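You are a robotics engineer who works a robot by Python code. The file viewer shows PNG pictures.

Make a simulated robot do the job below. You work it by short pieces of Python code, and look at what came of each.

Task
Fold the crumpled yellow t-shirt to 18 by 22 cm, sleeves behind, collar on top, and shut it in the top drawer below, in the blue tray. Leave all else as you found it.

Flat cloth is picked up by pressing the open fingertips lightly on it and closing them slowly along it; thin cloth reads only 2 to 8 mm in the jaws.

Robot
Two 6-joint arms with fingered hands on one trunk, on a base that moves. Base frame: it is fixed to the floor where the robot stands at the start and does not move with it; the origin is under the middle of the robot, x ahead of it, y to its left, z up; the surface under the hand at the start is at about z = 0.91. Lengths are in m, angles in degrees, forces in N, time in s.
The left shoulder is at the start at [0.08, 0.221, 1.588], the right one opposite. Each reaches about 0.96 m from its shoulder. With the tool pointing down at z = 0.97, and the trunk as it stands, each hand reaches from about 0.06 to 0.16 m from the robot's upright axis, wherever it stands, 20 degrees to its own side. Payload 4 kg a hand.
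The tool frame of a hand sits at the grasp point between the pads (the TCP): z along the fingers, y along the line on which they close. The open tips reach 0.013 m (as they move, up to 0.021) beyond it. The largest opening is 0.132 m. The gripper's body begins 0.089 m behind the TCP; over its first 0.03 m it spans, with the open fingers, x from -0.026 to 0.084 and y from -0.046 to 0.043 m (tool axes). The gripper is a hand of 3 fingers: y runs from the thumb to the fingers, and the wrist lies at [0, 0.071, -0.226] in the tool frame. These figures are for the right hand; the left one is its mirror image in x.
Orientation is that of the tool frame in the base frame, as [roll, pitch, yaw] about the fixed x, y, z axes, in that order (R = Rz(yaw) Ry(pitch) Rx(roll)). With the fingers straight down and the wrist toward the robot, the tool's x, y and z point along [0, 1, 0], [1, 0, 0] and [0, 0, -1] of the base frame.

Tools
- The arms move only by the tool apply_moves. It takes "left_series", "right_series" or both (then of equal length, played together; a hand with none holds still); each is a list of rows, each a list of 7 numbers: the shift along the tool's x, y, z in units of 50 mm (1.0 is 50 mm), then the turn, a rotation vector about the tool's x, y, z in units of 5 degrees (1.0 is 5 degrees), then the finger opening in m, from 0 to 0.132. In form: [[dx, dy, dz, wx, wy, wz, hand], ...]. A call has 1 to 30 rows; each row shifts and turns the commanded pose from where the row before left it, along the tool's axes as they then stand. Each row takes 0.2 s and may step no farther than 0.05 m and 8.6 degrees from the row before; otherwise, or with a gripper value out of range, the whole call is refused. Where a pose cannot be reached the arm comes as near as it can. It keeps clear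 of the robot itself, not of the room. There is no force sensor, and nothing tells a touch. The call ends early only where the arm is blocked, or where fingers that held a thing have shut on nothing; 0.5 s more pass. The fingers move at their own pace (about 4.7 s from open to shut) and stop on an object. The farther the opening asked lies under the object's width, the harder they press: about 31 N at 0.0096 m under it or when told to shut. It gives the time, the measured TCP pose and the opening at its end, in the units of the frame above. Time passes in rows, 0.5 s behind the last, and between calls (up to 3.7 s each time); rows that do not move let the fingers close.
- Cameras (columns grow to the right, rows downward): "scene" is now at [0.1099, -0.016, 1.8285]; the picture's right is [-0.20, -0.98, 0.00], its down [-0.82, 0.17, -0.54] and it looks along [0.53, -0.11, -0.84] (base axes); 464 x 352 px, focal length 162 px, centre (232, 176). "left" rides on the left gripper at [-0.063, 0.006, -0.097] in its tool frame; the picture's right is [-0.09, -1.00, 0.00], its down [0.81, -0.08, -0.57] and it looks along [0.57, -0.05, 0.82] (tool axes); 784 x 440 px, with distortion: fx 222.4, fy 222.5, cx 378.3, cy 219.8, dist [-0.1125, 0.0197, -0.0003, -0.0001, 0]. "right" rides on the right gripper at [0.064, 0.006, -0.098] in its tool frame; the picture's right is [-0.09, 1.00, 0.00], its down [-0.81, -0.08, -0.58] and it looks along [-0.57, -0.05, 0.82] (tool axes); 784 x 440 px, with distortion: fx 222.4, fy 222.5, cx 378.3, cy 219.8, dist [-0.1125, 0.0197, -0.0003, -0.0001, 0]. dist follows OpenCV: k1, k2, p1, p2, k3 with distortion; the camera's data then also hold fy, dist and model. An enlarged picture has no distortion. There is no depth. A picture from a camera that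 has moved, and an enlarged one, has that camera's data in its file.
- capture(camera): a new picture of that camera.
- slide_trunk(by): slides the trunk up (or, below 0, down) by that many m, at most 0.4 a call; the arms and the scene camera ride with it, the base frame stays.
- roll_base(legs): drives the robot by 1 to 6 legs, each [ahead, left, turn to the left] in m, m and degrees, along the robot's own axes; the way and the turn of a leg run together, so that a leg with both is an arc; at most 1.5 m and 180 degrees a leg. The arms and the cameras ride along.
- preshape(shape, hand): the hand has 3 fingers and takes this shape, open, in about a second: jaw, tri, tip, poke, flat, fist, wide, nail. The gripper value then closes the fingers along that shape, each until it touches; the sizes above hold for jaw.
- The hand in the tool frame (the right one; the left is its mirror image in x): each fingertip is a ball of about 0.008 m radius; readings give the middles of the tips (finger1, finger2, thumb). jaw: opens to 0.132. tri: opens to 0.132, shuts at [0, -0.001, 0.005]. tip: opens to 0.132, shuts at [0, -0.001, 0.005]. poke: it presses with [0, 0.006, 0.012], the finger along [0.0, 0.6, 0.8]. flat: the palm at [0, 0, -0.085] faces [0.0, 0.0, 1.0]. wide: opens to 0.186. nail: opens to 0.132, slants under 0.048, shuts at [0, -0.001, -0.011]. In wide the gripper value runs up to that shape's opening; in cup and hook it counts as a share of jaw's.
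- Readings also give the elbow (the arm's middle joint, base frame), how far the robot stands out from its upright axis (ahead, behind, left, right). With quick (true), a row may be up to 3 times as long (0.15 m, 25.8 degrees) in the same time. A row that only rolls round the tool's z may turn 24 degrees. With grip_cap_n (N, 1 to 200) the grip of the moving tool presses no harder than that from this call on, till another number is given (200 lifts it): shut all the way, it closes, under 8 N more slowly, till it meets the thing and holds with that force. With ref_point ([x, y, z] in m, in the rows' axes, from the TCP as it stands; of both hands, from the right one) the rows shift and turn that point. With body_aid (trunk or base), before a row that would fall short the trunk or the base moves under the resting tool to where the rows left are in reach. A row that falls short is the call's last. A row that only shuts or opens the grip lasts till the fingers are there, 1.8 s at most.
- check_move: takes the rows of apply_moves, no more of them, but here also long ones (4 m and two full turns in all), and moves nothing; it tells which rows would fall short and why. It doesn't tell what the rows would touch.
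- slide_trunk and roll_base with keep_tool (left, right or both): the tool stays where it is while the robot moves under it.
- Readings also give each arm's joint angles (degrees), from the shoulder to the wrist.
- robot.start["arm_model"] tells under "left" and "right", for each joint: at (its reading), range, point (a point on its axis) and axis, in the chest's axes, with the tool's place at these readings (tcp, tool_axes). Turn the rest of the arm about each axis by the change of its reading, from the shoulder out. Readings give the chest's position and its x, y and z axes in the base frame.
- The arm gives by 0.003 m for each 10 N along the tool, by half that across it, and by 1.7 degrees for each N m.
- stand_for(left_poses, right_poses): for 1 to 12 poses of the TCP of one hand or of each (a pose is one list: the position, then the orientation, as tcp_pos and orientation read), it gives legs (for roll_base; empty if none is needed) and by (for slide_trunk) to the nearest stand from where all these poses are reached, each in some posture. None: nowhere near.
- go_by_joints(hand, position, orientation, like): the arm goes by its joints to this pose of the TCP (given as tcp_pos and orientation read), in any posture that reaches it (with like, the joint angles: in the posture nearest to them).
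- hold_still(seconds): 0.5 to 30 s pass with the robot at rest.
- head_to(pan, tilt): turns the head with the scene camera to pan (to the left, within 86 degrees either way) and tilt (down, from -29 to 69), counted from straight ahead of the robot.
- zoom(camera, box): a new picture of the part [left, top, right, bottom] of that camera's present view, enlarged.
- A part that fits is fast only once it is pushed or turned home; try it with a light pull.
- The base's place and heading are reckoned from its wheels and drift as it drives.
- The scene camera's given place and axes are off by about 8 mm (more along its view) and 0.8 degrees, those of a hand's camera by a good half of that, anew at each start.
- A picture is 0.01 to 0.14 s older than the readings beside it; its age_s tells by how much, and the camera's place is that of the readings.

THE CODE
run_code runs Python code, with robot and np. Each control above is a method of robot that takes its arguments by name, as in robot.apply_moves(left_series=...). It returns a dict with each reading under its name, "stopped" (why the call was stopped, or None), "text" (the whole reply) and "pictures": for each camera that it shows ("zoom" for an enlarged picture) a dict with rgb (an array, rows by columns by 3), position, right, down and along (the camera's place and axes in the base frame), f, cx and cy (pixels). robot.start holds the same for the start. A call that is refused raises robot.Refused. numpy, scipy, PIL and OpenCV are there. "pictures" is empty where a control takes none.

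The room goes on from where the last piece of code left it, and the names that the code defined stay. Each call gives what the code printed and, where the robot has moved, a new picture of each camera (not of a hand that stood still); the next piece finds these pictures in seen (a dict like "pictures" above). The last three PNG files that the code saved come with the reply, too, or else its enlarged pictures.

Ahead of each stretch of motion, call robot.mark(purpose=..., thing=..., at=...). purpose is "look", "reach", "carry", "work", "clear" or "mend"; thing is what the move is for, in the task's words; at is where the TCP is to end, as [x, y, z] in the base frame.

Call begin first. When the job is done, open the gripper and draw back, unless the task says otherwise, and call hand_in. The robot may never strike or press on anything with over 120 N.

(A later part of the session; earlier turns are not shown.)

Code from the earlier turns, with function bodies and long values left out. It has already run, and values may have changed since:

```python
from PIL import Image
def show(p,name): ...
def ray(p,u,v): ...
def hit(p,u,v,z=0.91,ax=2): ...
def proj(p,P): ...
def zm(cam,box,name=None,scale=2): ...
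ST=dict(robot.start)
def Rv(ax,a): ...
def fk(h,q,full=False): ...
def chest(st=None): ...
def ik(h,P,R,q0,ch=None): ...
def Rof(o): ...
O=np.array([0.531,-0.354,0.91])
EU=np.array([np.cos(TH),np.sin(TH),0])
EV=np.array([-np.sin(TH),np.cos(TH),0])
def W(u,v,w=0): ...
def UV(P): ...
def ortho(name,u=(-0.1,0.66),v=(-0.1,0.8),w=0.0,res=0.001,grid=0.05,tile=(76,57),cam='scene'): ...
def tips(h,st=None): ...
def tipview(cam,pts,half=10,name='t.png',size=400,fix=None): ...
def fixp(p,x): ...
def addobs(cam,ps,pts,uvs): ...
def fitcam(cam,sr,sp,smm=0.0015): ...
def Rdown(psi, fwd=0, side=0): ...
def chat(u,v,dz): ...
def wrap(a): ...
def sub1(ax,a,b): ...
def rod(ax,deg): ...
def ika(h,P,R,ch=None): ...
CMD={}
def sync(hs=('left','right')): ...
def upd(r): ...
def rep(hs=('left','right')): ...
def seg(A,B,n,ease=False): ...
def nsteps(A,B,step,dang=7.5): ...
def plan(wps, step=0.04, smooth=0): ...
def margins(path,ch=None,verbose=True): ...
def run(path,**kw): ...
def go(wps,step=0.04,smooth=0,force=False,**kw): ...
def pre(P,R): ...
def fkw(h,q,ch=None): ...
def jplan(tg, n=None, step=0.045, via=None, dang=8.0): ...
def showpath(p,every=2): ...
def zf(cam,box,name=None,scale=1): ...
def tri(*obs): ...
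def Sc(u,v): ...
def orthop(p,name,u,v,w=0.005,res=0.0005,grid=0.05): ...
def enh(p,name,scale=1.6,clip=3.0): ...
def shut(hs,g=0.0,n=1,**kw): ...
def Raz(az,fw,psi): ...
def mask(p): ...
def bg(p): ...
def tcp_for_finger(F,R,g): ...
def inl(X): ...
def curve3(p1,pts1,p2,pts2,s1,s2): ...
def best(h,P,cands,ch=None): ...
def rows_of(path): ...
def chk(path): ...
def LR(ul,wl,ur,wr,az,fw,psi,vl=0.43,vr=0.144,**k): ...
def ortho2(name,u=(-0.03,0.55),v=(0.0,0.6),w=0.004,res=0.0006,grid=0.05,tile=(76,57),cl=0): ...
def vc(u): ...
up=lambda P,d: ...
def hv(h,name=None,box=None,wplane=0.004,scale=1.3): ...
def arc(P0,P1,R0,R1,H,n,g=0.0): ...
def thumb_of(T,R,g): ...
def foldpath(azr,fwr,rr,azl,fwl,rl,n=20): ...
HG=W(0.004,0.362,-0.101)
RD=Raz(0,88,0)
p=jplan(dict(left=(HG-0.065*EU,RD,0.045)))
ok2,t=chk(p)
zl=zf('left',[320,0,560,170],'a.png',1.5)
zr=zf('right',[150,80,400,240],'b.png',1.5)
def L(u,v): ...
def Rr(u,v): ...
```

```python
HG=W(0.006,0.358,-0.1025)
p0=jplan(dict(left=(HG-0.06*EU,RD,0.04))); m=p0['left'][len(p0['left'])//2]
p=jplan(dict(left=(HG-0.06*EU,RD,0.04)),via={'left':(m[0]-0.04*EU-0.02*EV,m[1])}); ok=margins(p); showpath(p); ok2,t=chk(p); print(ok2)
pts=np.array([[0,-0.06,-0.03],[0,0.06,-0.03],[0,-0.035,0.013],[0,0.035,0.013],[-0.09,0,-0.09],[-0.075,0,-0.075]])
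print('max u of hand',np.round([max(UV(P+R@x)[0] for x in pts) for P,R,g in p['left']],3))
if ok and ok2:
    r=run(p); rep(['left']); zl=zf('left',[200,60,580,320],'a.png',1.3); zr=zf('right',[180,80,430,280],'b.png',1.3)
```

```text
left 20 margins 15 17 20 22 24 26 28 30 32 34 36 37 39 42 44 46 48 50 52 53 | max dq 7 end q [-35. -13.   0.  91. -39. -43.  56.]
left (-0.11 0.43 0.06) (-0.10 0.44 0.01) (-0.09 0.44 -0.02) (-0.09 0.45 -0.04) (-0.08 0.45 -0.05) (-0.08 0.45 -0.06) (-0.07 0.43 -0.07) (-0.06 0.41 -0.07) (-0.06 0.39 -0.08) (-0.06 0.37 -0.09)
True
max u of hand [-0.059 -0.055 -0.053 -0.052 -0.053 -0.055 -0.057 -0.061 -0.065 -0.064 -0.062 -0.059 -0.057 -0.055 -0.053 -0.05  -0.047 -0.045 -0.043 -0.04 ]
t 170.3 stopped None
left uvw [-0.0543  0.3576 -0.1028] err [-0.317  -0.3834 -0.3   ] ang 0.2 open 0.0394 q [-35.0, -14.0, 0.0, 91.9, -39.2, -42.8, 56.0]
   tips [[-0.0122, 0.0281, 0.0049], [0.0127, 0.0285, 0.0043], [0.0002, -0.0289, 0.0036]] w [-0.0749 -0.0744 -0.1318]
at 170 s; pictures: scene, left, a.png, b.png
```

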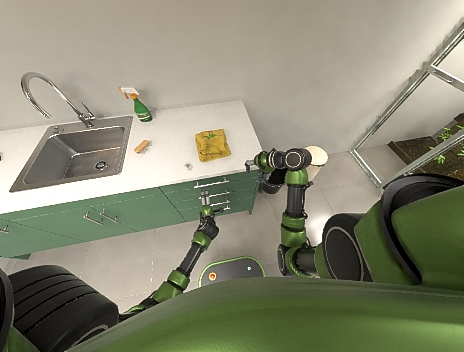

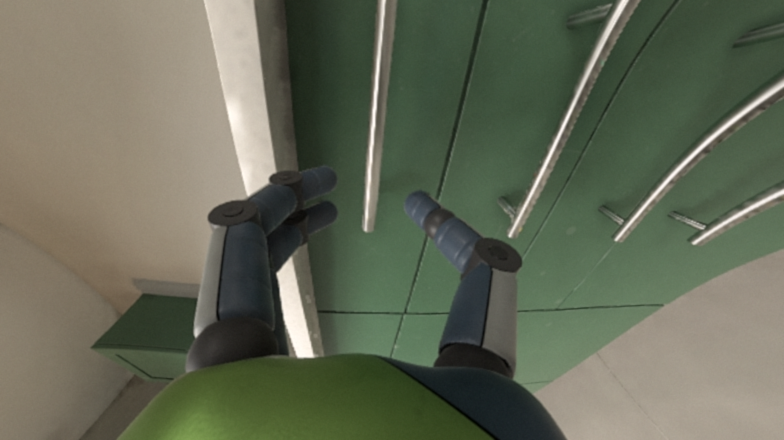

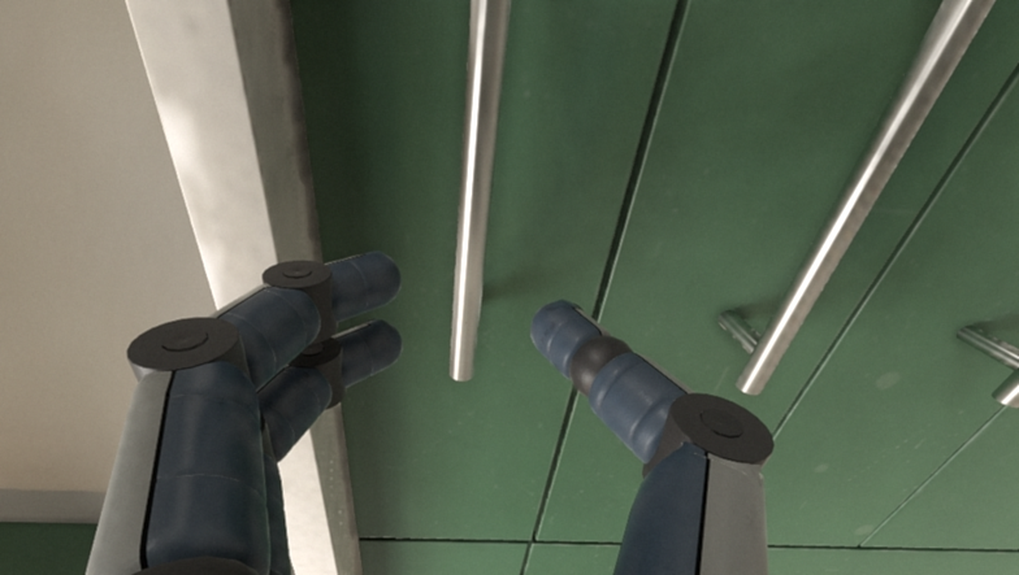

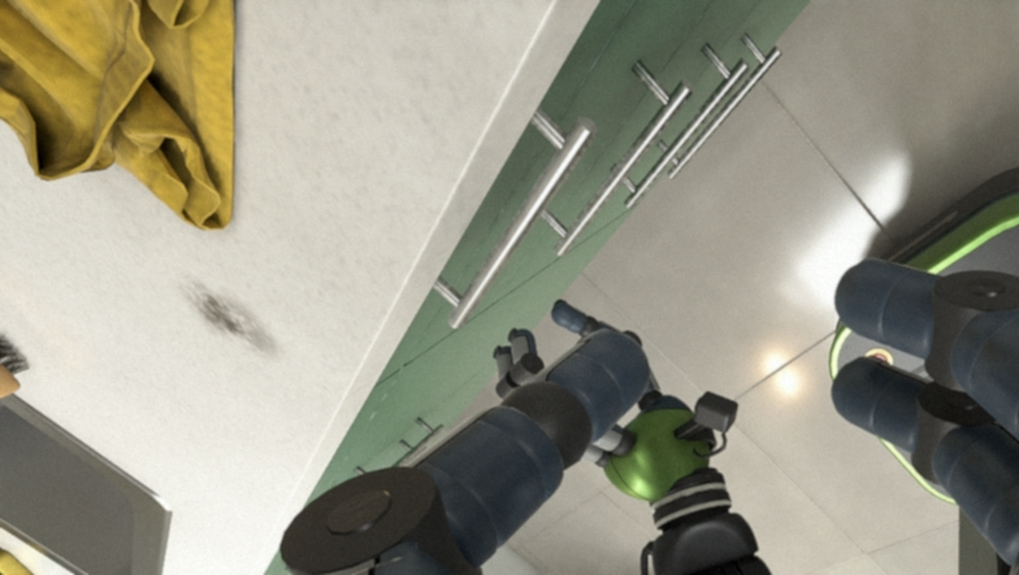

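```python
print(UV(hit(zl,461/1.3,378/1.3,W(0.001,0.415)[0],ax=0)))
r=go([dict(left=(HG-0.015*EU,RD,0.034),step=0.025),dict(left=(HG,RD,0.028),step=0.008)])
r=shut('left',0.0,1); zl=hv('left','a.png')
```

```text
[ 0.0007  0.418  -0.104 ]
left 4 margins 55 58 59 60 | max dq 3 end q [-29.  -6.   0.  84. -34. -40.  48.]
t 171.6 stopped None
left uvw [ 0.0056  0.3573 -0.1027] err [-0.4883 -0.6117 -0.2   ] ang 0.2 open 0.0278 q [-29.0, -6.5, 0.0, 85.1, -34.4, -39.9, 48.1]
   tips [[-0.0123, 0.0197, 0.0044], [0.0119, 0.0204, 0.0051], [0.0001, -0.0212, 0.0029]] w [-0.0832 -0.0825 -0.124 ]
t 173.3 stopped None
left uvw [ 0.0099  0.3576 -0.1048] err [ 3.8117 -0.8117 -2.3   ] ang 0.2 open 0.0013 q [-28.8, -6.1, 0.0, 84.7, -34.4, -39.6, 48.1]
   tips [[-0.0122, -0.0001, 0.0023], [0.0113, 0.0001, 0.0022], [0.0004, -0.0061, 0.0013]] w [-0.105  -0.1048 -0.1109]
at 173 s; pictures: scene, left, a.png
```

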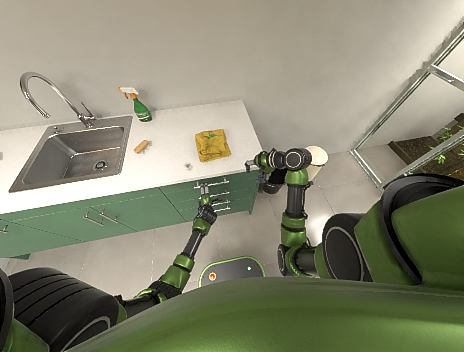

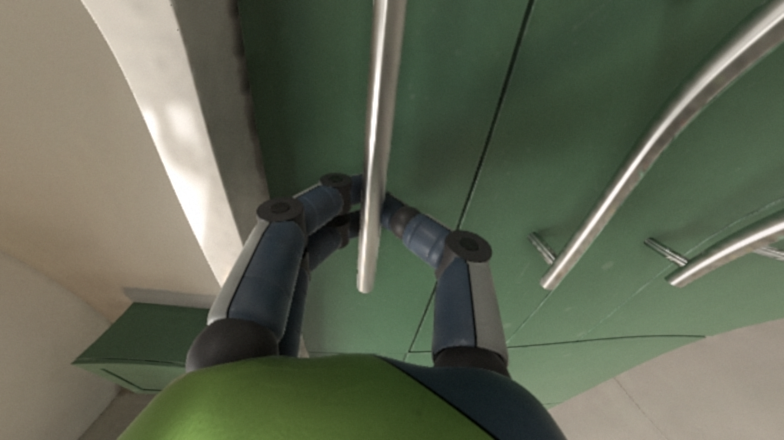

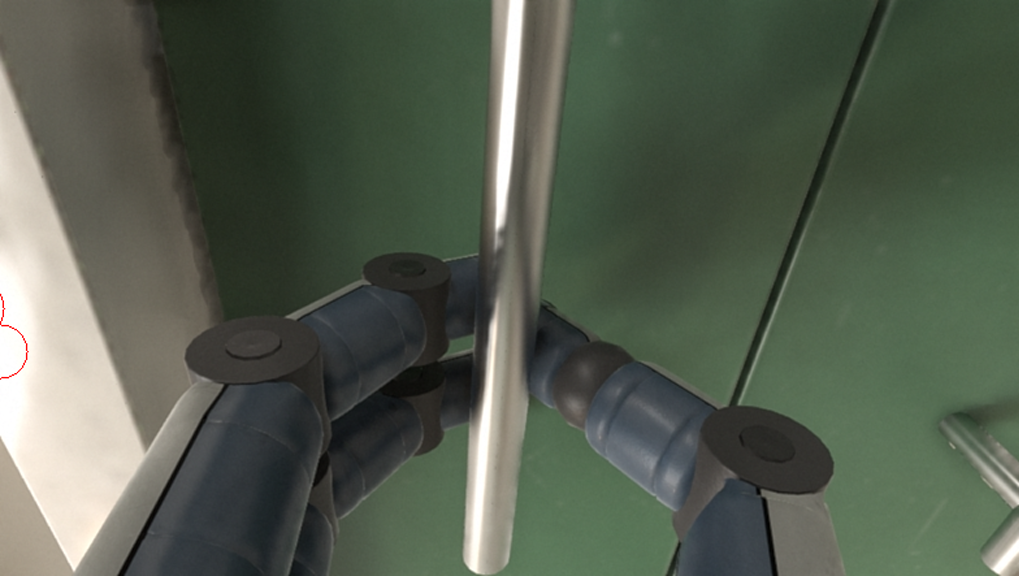

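```python
def onbar(u,fw,v=0.358,w=-0.104):
    R=Raz(0,fw,0); return (W(u,v,w)+R@np.array([0,0,0.011]),R,0.0)
robot.mark(purpose='work',thing='top drawer (pull open)',at=[float(x) for x in onbar(-0.33,55)[0]])
r=go([dict(left=onbar(-0.02,88),step=0.007),dict(left=onbar(-0.09,84),step=0.018),dict(left=onbar(-0.24,66),step=0.02)])
zs=zf('scene',[160,150,280,240],'a.png',2.3)
```

```text
left 15 margins 59 59 58 56 53 51 49 47 45 42 40 38 36 34 32 | max dq 3 end q [-59. -30.   0. 115. -23. -73.  64.]
t 176.9 stopped None
left uvw [-0.2288  0.3573 -0.1101] err [ 1.0701 -0.7753 -1.6259] ang 0.2 open 0.0003 q [-59.4, -29.9, 0.0, 114.8, -23.6, -72.5, 64.2]
   tips [[-0.0122, -0.0012, 0.0022], [0.013, -0.0002, 0.0008], [-0.0001, -0.0041, -0.001]] w [-0.1121 -0.1106 -0.1134]
at 177 s; pictures: scene, left, a.png
```

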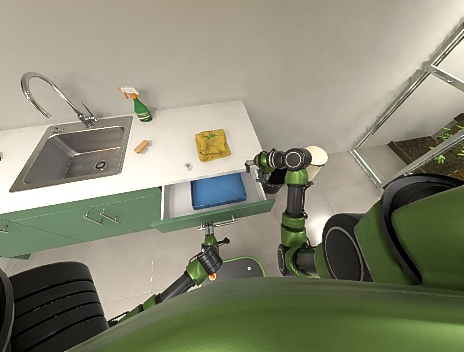

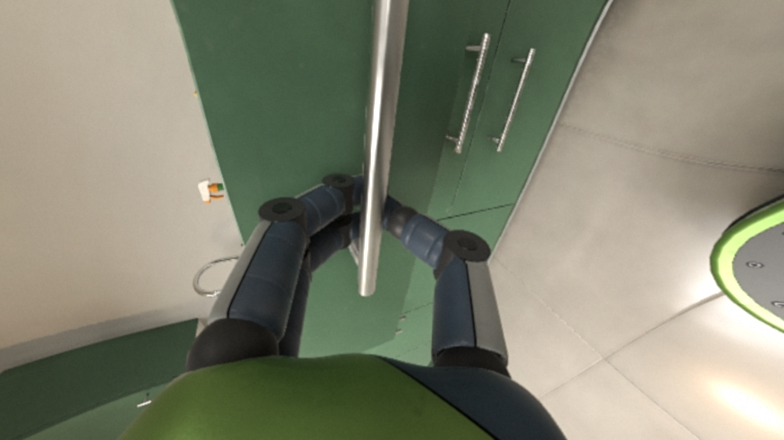

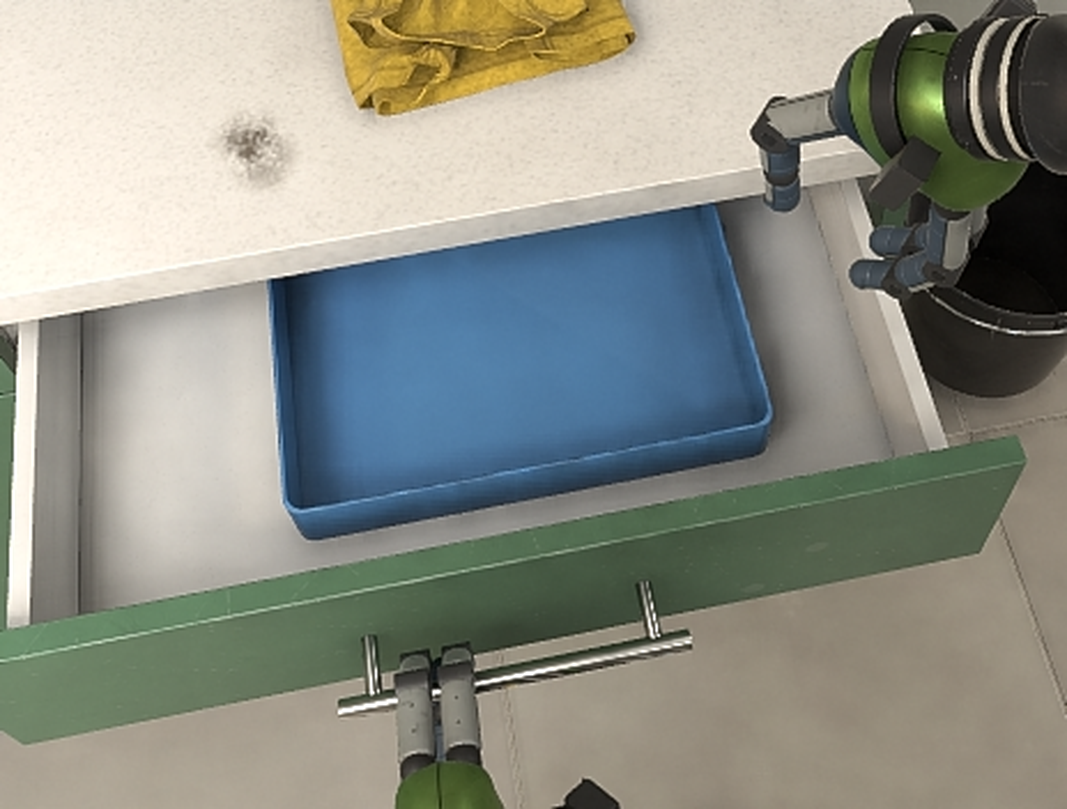

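```python
fr=robot.capture(camera='right')['pictures']['right']; show(fr,'b.png'); zr=zf('right',[200,0,620,330],'c.png',1.5)
```

```text
at 177 s; pictures: b.png, c.png
```

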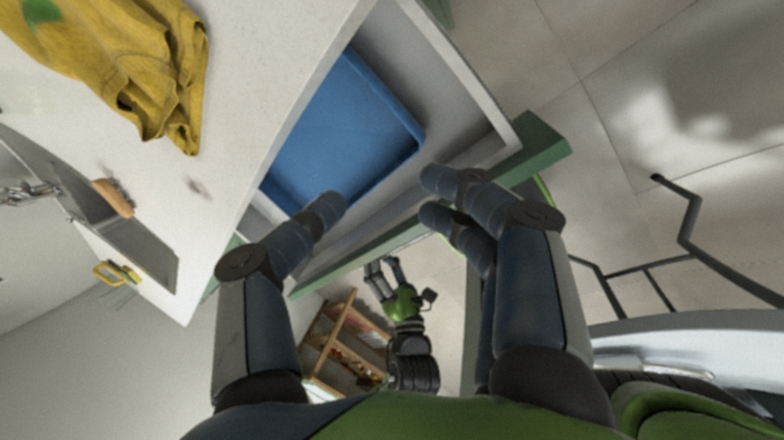

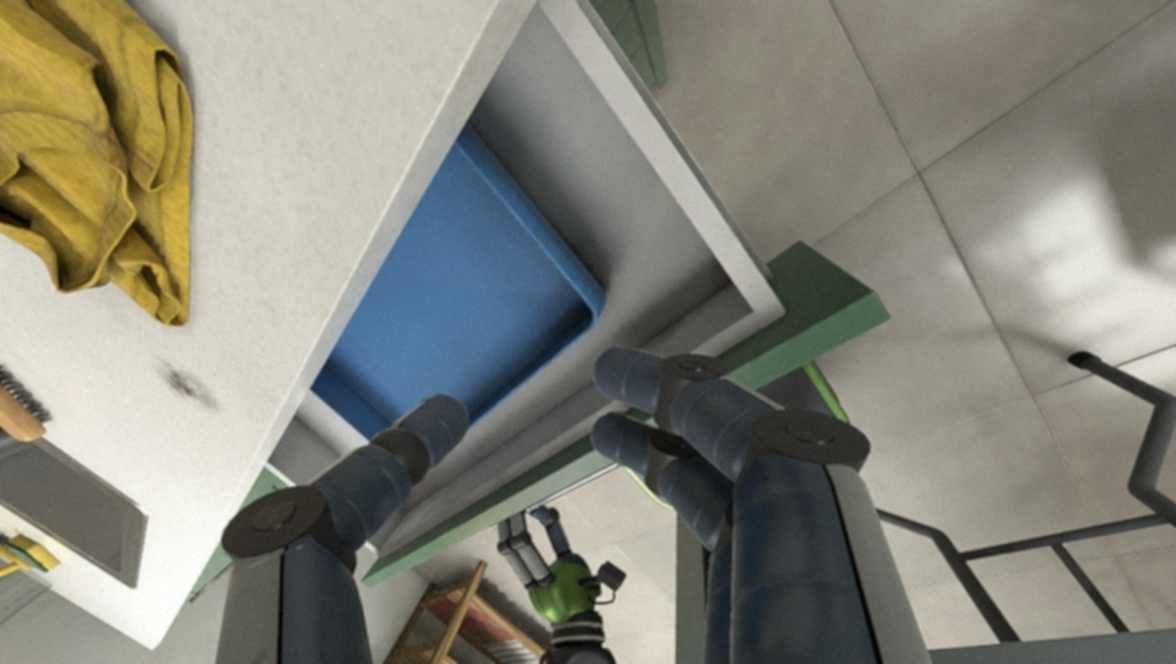

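```python
rep()
```

```text
t 176.9 stopped None
left uvw [-0.2288  0.3573 -0.1101] err [ 1.0701 -0.7753 -1.6259] ang 0.2 open 0.0003 q [-59.4, -29.9, 0.0, 114.8, -23.6, -72.5, 64.2]
   tips [[-0.0122, -0.0012, 0.0022], [0.013, -0.0002, 0.0008], [-0.0001, -0.0041, -0.001]] w [-0.1121 -0.1106 -0.1134]
right uvw [-0.1071  0.1145  0.0947] err [ 0.2 -0.1 -0.2] ang 0.0 open 0.0382 q [11.8, -0.4, 0.0, 133.3, 48.7, -93.5, 139.7]
   tips [[0.0115, 0.0276, 0.0057], [-0.0124, 0.0277, 0.0055], [0.0008, -0.029, 0.0042]] w [0.0806 0.0808 0.0998]
at 177 s; pictures: none, as the robot has not moved
```

```python
p=robot.capture(camera='scene')['pictures']['scene']; Image.fromarray(p['rgb']).resize((464*3,352*3),Image.BICUBIC).save('s.png')
p=robot.capture(camera='left')['pictures']['left']; Image.fromarray(p['rgb']).resize((784*3//2,440*3//2),Image.BICUBIC).save('l.png')
p=robot.capture(camera='right')['pictures']['right']; Image.fromarray(p['rgb']).resize((784*3//2,440*3//2),Image.BICUBIC).save('r.png')
print(ST['text'])
```

```text
time_s: 176.9
left_tcp_pos: [0.3408, 0.0253, 0.7999]
left_orientation: [113.9, -0.2, 83.9]
left_opening: 0.0003
left_shape: jaw
left_fingertips: [[-0.0122, -0.0012, 0.0022], [0.013, -0.0002, 0.0008], [-0.0001, -0.0041, -0.001]]
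left_joint angles: [-59.4, -29.9, 0.0, 114.8, -23.6, -72.5, 64.2]
left_elbow: [0.023, 0.352, 1.024]
right_tcp_pos: [0.4365, -0.2289, 1.0047]
right_orientation: [-161.7, 0.1, -46.3]
right_opening: 0.0382
right_shape: jaw
right_fingertips: [[0.0115, 0.0276, 0.0057], [-0.0124, 0.0277, 0.0055], [0.0008, -0.029, 0.0042]]
right_joint angles: [11.8, -0.4, 0.0, 133.3, 48.7, -93.5, 139.7]
right_elbow: [0.072, -0.238, 0.993]
left joints allow a turn about the tool's z of: [260.0, -70.0]
trunk travel left (down, up): [-0.621, 0.219]
robot x, y, heading: [-0.0131, 0.0014, -6.1]
stands out: [0.52, 0.29, 0.43, 0.34]
chest position: [-0.0144, 0.0004, 1.368]
chest axes: [[0.994, -0.1094, -0.0019], [0.1094, 0.994, 0.0001], [0.0018, -0.0003, 1.0]]
head pan, tilt: [-11.7, 57.0]
at 177 s; pictures: s.png, l.png, r.png
```

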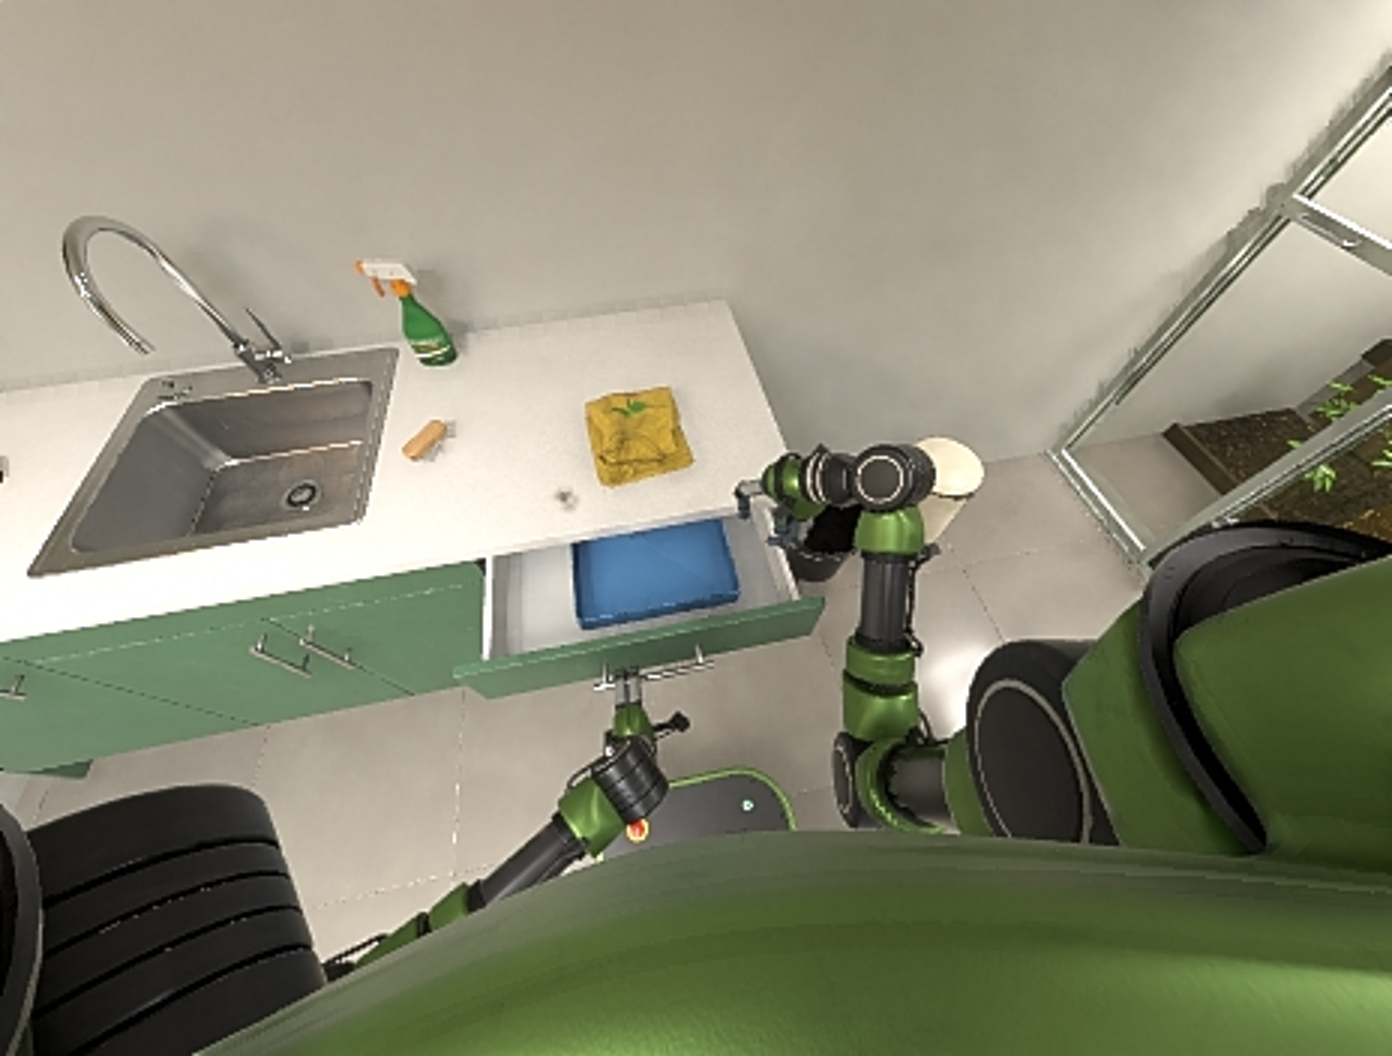

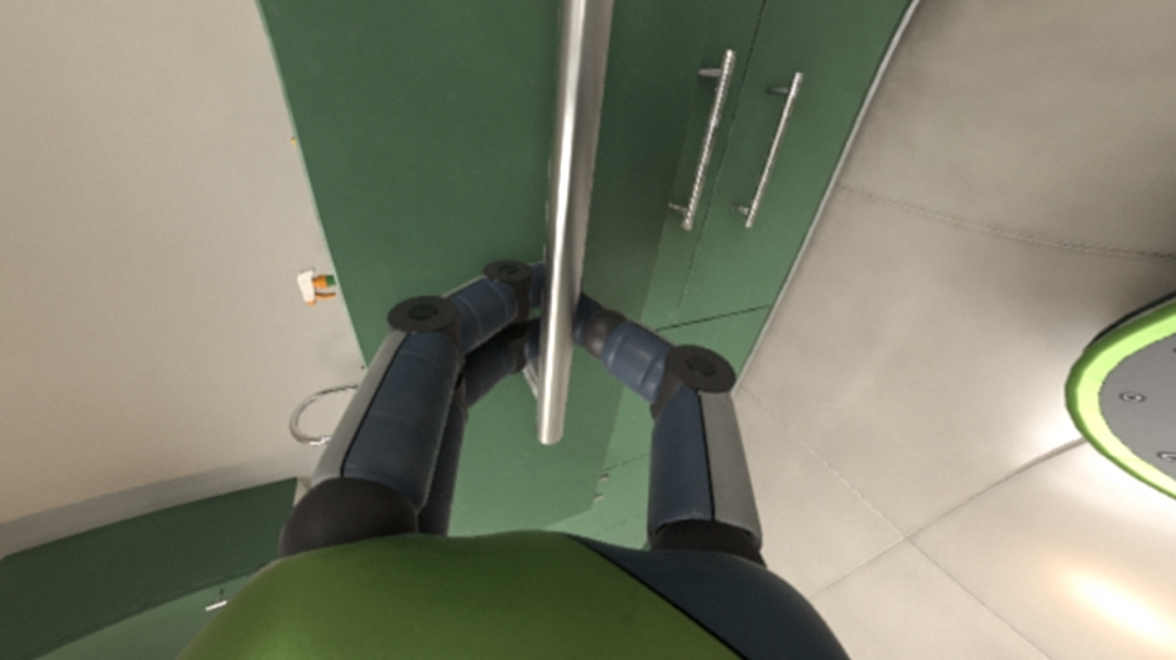

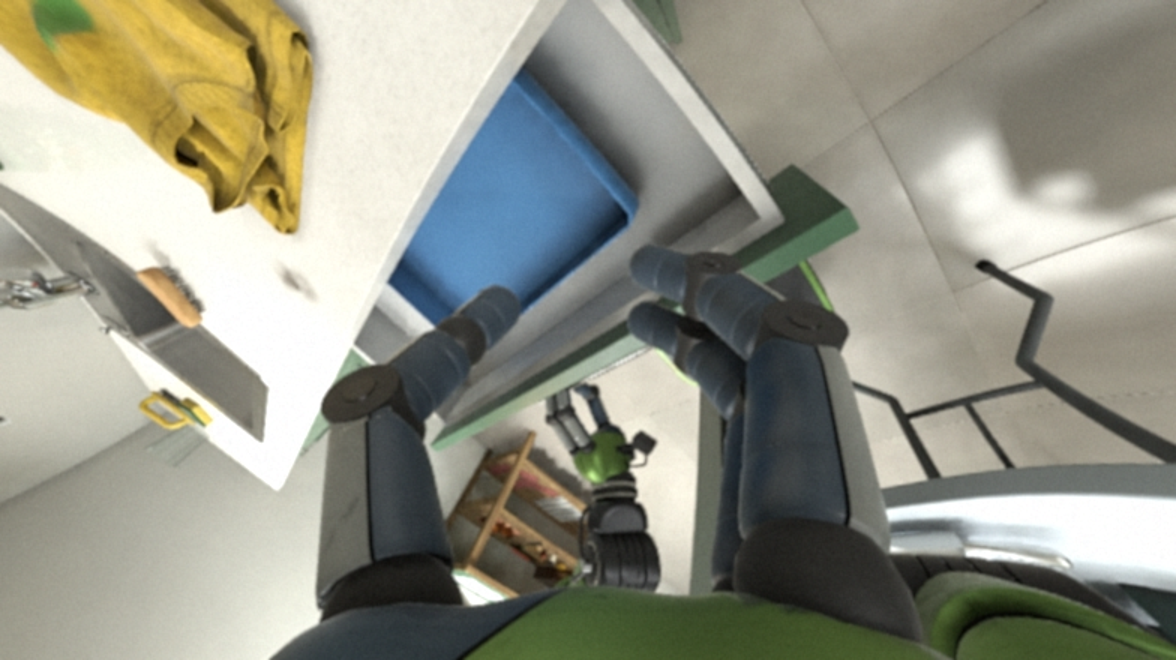

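```python
zs=zf('scene',[150,160,290,250],'zs.png',1.0); print(zs['rgb'].shape)
enh(zs,'zs.png',2.4,2.0)
zr=zf('right',[230,0,600,260]); print(zr['rgb'].shape); enh(zr,'zr.png',1.8,2.0)
```

```text
(352, 464, 3)
(443, 784, 3)
at 177 s; pictures: zs.png, zr.png
```

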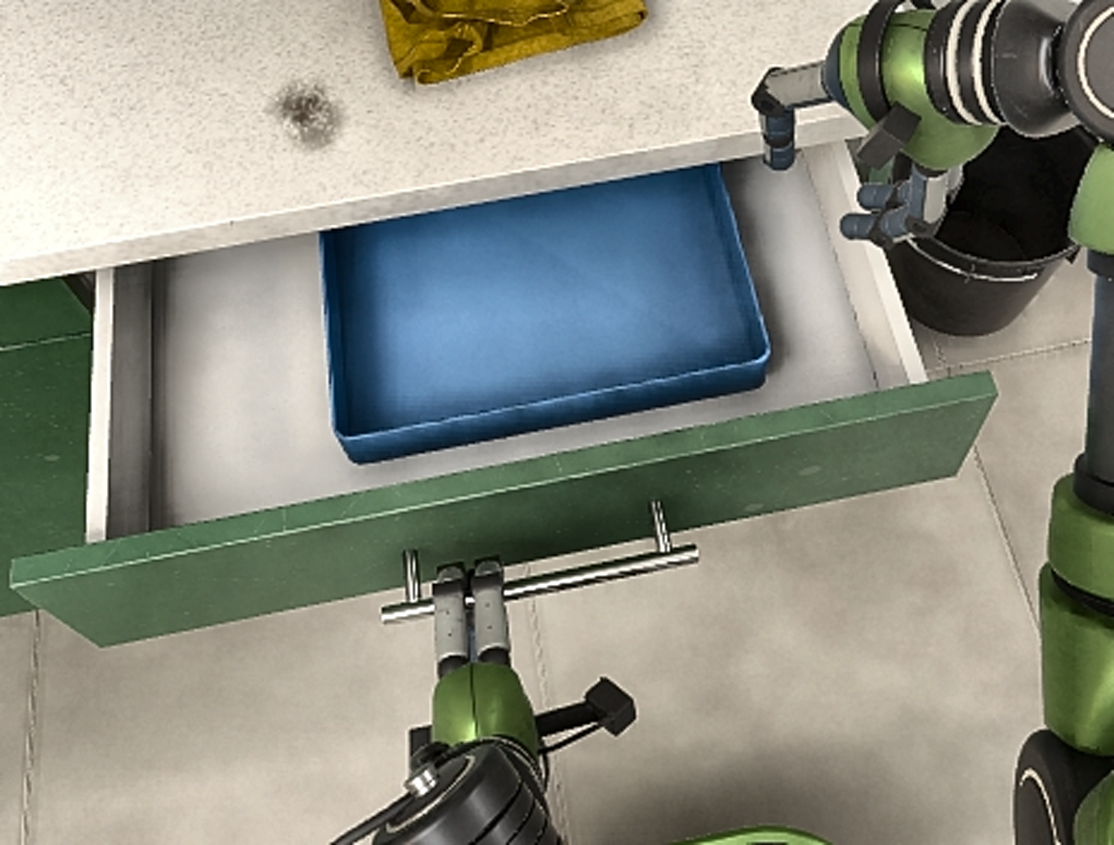

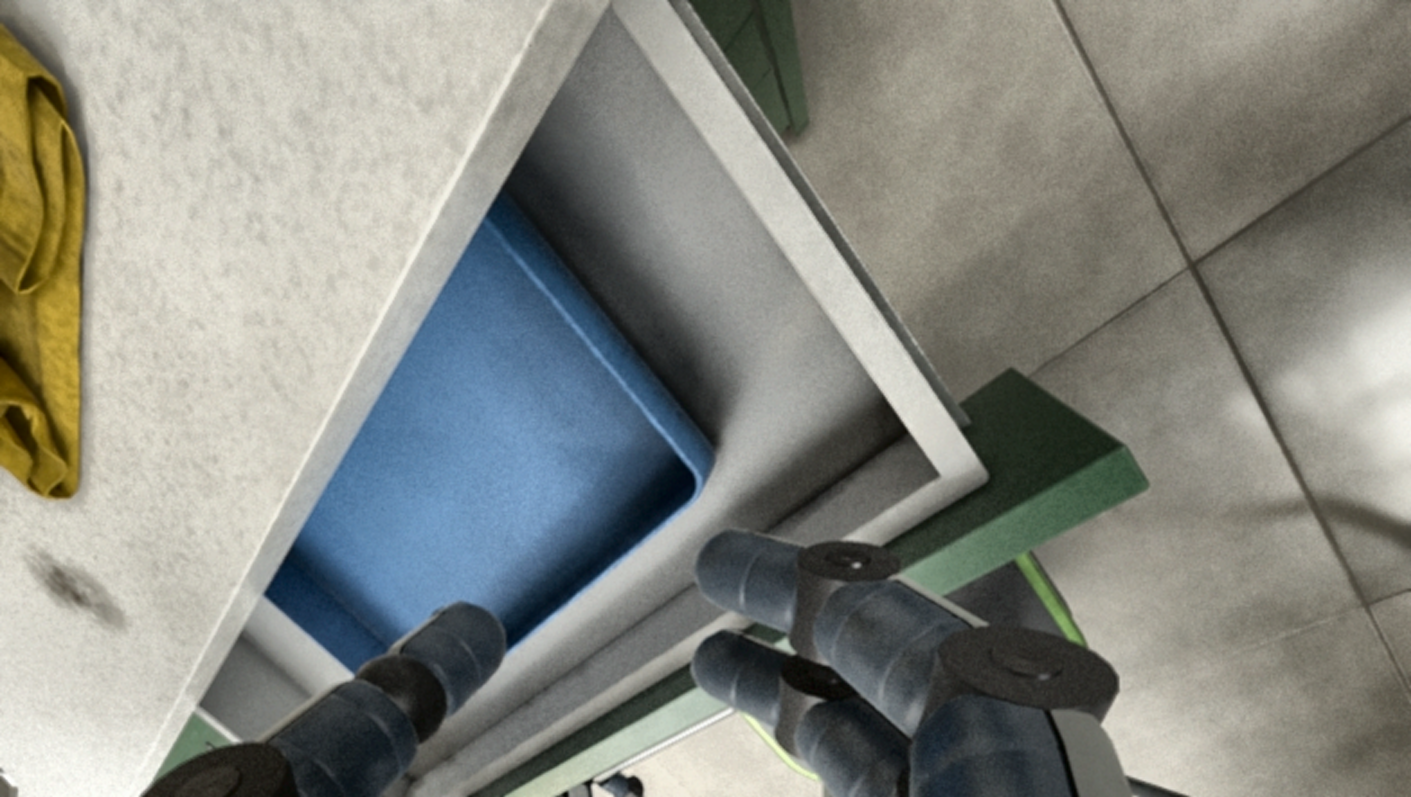

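```python
Sc=lambda x,y:(zs,(x+.5)/2.4-.5,(y+.5)/2.4-.5)
Rr=lambda x,y:(zr,(x+.5)/1.8-.5,(y+.5)/1.8-.5)
for nm,a,b in [('rim corner',(767,357),(698,490)),('bottom corner',(762,387),(714,455)),('front top inner',(989,371),(1127,446)),('front top outer',(997,395),(1148,488)),('front bottom',(957,476),(1030,400))]:
    X,e=tri(Sc(*a),Rr(*b)); print(nm,UV(X).round(4),e)
X,e=tri(Sc(767,357),Rr(698,490)); z=X[2]
for q in [(340,436),(321,234),(719,165),(765,345),(333,420),(755,361),(350,438)]:
    print(q,UV(hit(*Sc(*q),z)).round(4))
for q in [(484,218),(690,465),(515,646),(600,577)]:
    print(q,UV(hit(*Rr(*q),z)).round(4))
# bottom: on near face plane
for w in (-0.14,-0.15,-0.16,-0.17): print(w,UV(hit(*Sc(560,425),0.91+w)).round(4), UV(hit(*Sc(560,400),z)).round(4))
```

```text
rim corner [-0.1216  0.1406 -0.0901] [0.8, 0.8]
bottom corner [-0.1197  0.14   -0.1442] [1.1, 1.1]
front top inner [-0.1849  0.0159 -0.0322] [2.1, 2.1]
front top outer [-0.201   0.0163 -0.0328] [2.0, 2.0]
front bottom [-0.2025  0.0162 -0.1711] [1.6, 1.6]
(340, 436) [-0.1191  0.4305 -0.0901]
(321, 234) [ 0.0398  0.4332 -0.0901]
(719, 165) [ 0.039   0.1376 -0.0901]
(765, 345) [-0.112   0.1403 -0.0901]
(333, 420) [-0.1068  0.4343 -0.0901]
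(755, 361) [-0.1222  0.1499 -0.0901]
(350, 438) [-0.1219  0.4242 -0.0901]
(484, 218) [ 0.0229  0.1366 -0.0901]
(690, 465) [-0.1105  0.1354 -0.0901]
(515, 646) [-0.1245  0.2939 -0.0901]
(600, 577) [-0.1247  0.2128 -0.0901]
-0.14 [-0.1199  0.2874 -0.14  ] [-0.1234  0.2843 -0.0901]
-0.15 [-0.1157  0.2874 -0.15  ] [-0.1234  0.2843 -0.0901]
-0.16 [-0.1115  0.2875 -0.16  ] [-0.1234  0.2843 -0.0901]
-0.17 [-0.1072  0.2875 -0.17  ] [-0.1234  0.2843 -0.0901]
at 177 s; pictures: none, as the robot has not moved
```

```python
wps=[{'left':onbar(-0.30,54),'step':0.02},{'left':onbar(-0.34,47),'step':0.015}]
p=plan(wps); margins(p); print(chk(p))
p2=plan(wps+[{'left':onbar(-0.38,40),'step':0.015},{'left':onbar(-0.42,33),'step':0.015}]); margins(p2); print(chk(p2))
```

```text
left 7 margins 30 28 27 25 24 23 22 | max dq 3 end q [-71. -33.   0. 125.  -7. -89.  71.]
(True, 'every row is in reach\nleft fingertips at the last pose, as now bent (base frame): [[0.237, 0.025, 0.797], [0.239, 0.049, 0.797], [0.235, 0.037, 0.796]]')
left 13 margins 30 28 27 25 24 23 22 21 21 20 19 19 18 | max dq 3 end q [-81. -35.   0. 129.   7. -95.  81.]
(True, 'every row is in reach\nleft fingertips at the last pose, as now bent (base frame): [[0.155, 0.033, 0.795], [0.157, 0.057, 0.796], [0.153, 0.046, 0.795]]')
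at 177 s; pictures: scene
```

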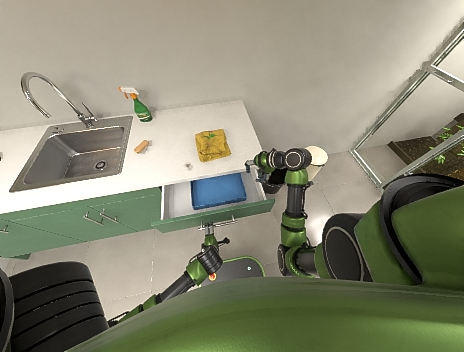

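```python
robot.mark(purpose='work',thing='top drawer',at=list(map(float,onbar(-0.34,47)[0])))
r=go(wps)
zs=zf('scene',[150,160,290,265]); enh(zs,'zs.png',2.4,2.0)
zr=zf('right',[230,0,600,260]); enh(zr,'zr.png',1.5,2.0)
```

```text
left 7 margins 30 28 27 25 24 23 22 | max dq 3 end q [-71. -33.   0. 125.  -7. -89.  71.]
t 178.7 stopped None
left uvw [-0.3307  0.3575 -0.1143] err [ 1.2154 -0.6376 -2.798 ] ang 0.3 open 0.0003 q [-72.0, -33.6, 0.0, 124.3, -7.1, -88.4, 72.4]
   tips [[-0.0117, -0.002, 0.0022], [0.013, -0.0002, 0.0008], [-0.0001, -0.0041, -0.001]] w [-0.1173 -0.115  -0.1166]
at 179 s; pictures: scene, left, zs.png, zr.png
```

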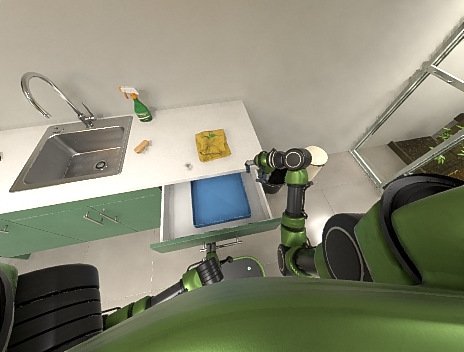

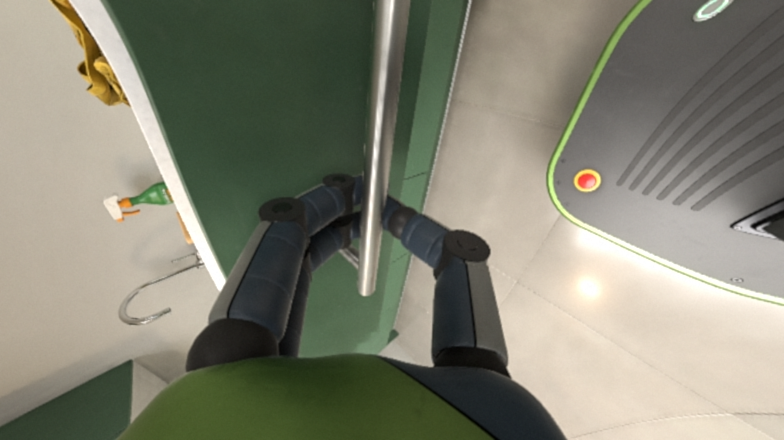

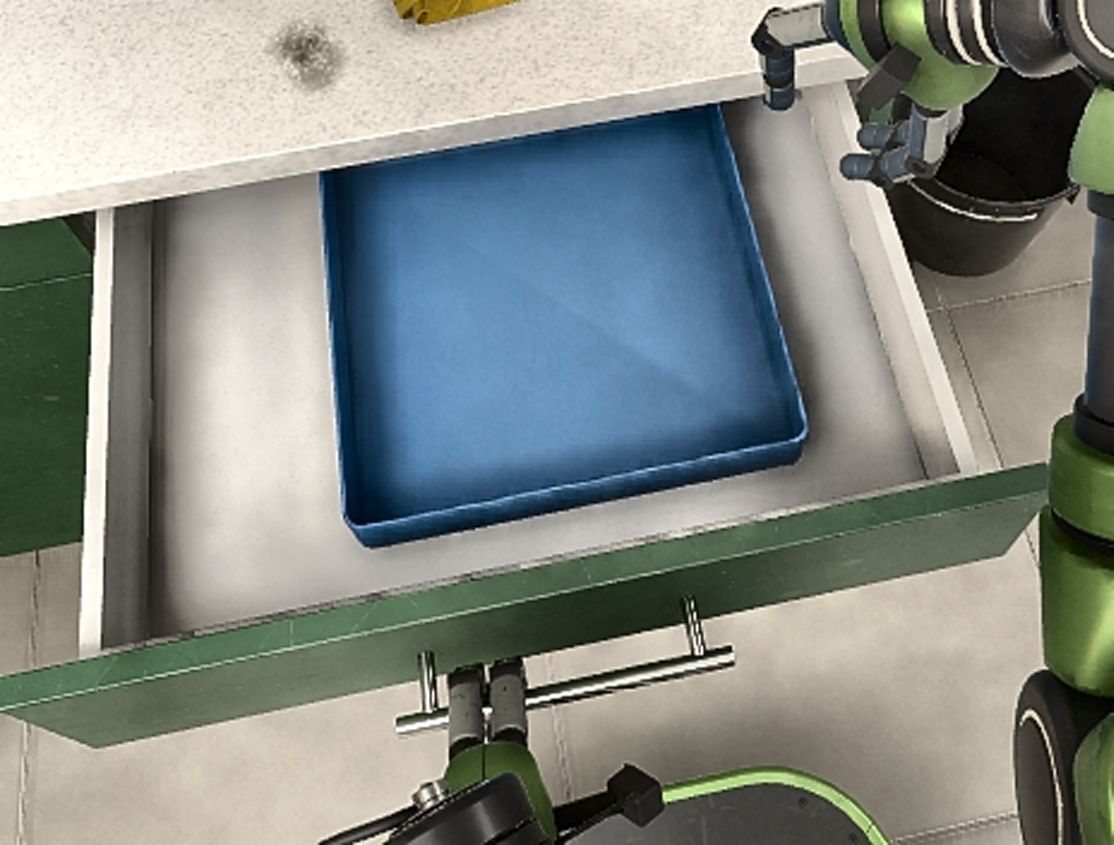

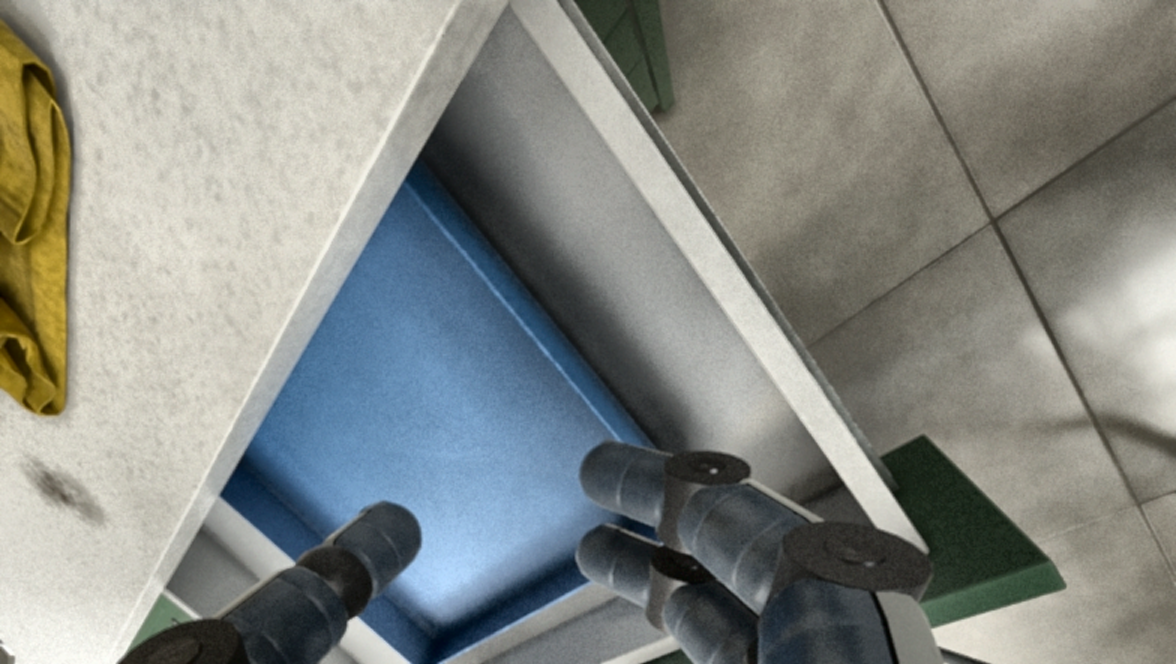

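```python
robot.mark(purpose='work',thing='top drawer',at=list(map(float,onbar(-0.40,38)[0])))
ub=-0.34
for u_,f_ in [(-0.36,44),(-0.38,41),(-0.40,38)]:
    p=plan([{'left':onbar(u_,f_),'n':3}]); r=run(p); rep(['left'])
    e=(np.array(ST['left_tcp_pos'])-CMD['left'][0])@EU; ub=u_
    print(u_,'lag',e)
    if r['stopped'] or e>0.003 or ST['left_opening']>0.003: break
zs=zf('scene',[150,160,290,265]); enh(zs,'zs.png',2.4,2.0)
zr=zf('right',[230,0,600,260]); enh(zr,'zr.png',1.5,2.0)
```

```text
t 179.8 stopped None
left uvw [-0.3507  0.3576 -0.1146] err [ 1.6073 -0.5704 -2.6873] ang 0.2 open 0.0003 q [-74.8, -34.1, 0.0, 125.6, -4.0, -90.2, 75.2]
   tips [[-0.0117, -0.002, 0.0022], [0.013, -0.0002, 0.0008], [-0.0001, -0.0041, -0.001]] w [-0.1176 -0.1153 -0.1167]
-0.36 lag 0.0016581235673701832
t 180.7 stopped None
left uvw [-0.3705  0.3578 -0.1151] err [ 2.22   -0.4053 -2.7982] ang 0.2 open 0.0003 q [-77.9, -34.6, 0.0, 126.5, -1.3, -91.7, 78.2]
   tips [[-0.0116, -0.0005, 0.0022], [0.013, -0.0002, 0.0008], [-0.0001, -0.0041, -0.001]] w [-0.1171 -0.1158 -0.117 ]
-0.38 lag 0.002250219519253001
t 181.7 stopped None
left uvw [-0.3909  0.3579 -0.1156] err [ 2.3524 -0.3423 -2.9319] ang 0.4 open 0.0003 q [-81.0, -34.9, 0.0, 127.4, 1.7, -92.6, 81.7]
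   tips [[-0.0116, -0.0005, 0.0022], [0.013, -0.0002, 0.0008], [-0.0001, -0.0041, -0.001]] w [-0.1176 -0.1164 -0.1173]
-0.4 lag 0.002375287703938376
at 182 s; pictures: scene, left, zs.png, zr.png
```

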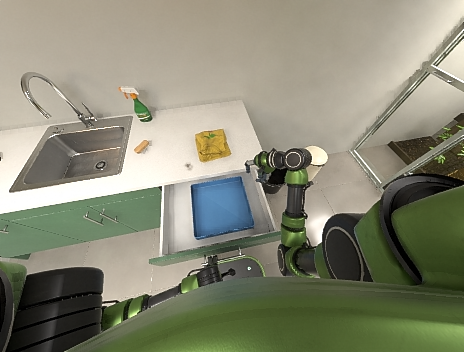

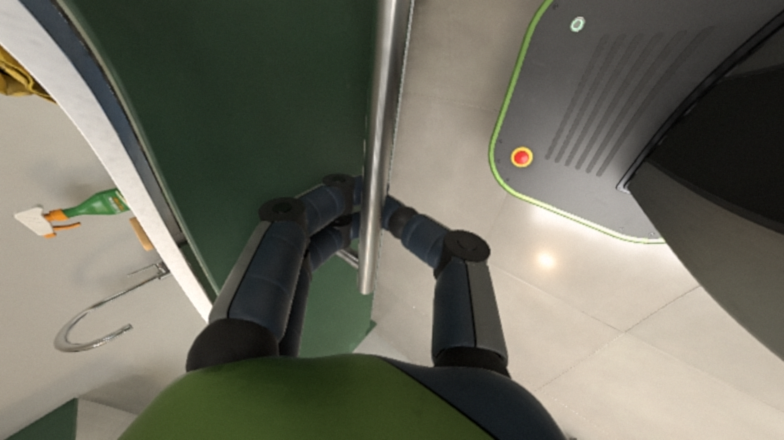

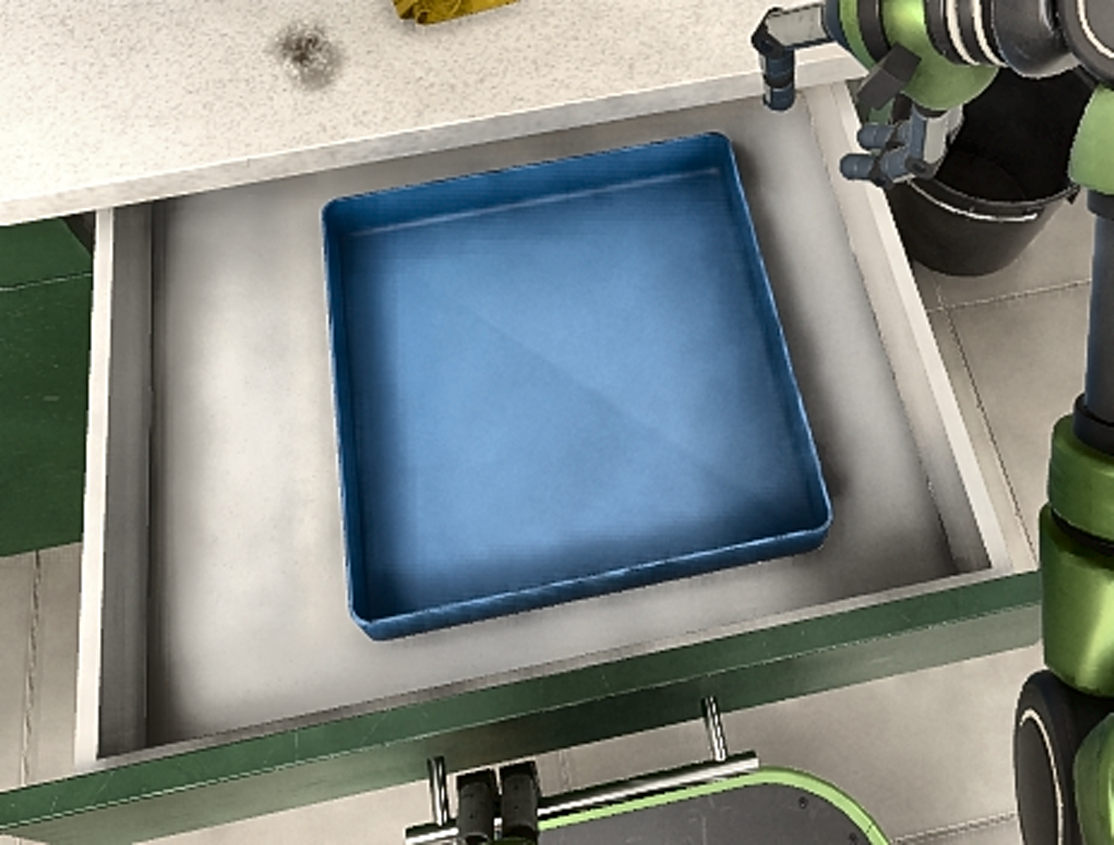

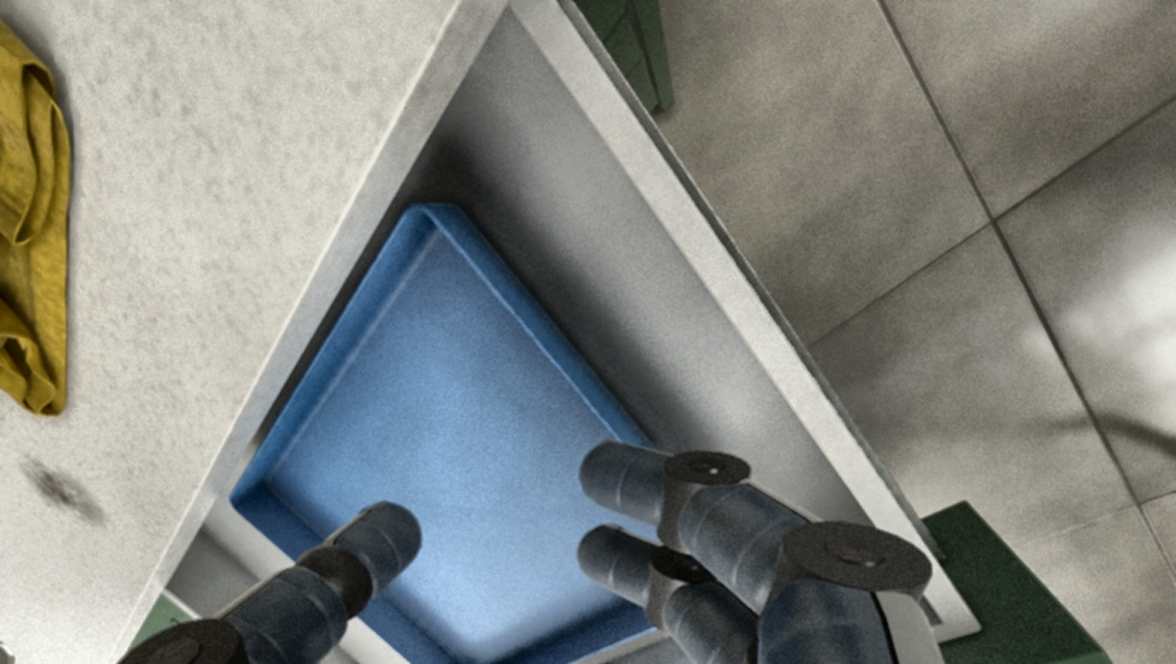

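```python
Sc=lambda x,y:(zs,(x+.5)/2.4-.5,(y+.5)/2.4-.5)
Rr=lambda x,y:(zr,(x+.5)/1.5-.5,(y+.5)/1.5-.5)
for nm,a,b in [('far right rim',(726,135),(416,204)),('far right floor',(718,170),(437,231)),('far left rim',(326,204),(231,499)),('far left floor',(346,235),(268,479))]:
    X,e=tri(Sc(*a),Rr(*b)); print(nm,UV(X).round(4),e)
for q in [(360,623),(826,525),(590,571),(520,166),(340,420),(780,320)]:
    print(q,UV(hit(*Sc(*q),0.82)).round(4))
print(UV(hit(*Sc(520,672),0.91-0.0325)),UV(hit(*Sc(520,712),0.91-0.0325)))
m=ortho2('m.png',u=(0.03,0.34),v=(0.12,0.42),w=0.02,res=0.0004,cl=2.0)
```

```text
far right rim [ 0.012   0.1385 -0.0896] [0.0, 0.0]
far right floor [ 0.0026  0.1472 -0.1181] [2.1, 2.1]
far left rim [ 0.0149  0.4315 -0.0951] [2.1, 2.1]
far left floor [ 0.0106  0.4261 -0.1363] [2.1, 2.1]
(360, 623) [-0.2779  0.4296 -0.09  ]
(826, 525) [-0.2778  0.1433 -0.09  ]
(590, 571) [-0.2758  0.2905 -0.09  ]
(520, 166) [ 0.0171  0.2908 -0.09  ]
(340, 420) [-0.1493  0.4325 -0.09  ]
(780, 320) [-0.1391  0.1367 -0.09  ]
[-0.3352  0.3362 -0.0325] [-0.3549  0.3391 -0.0325]
at 182 s; pictures: m.png
```

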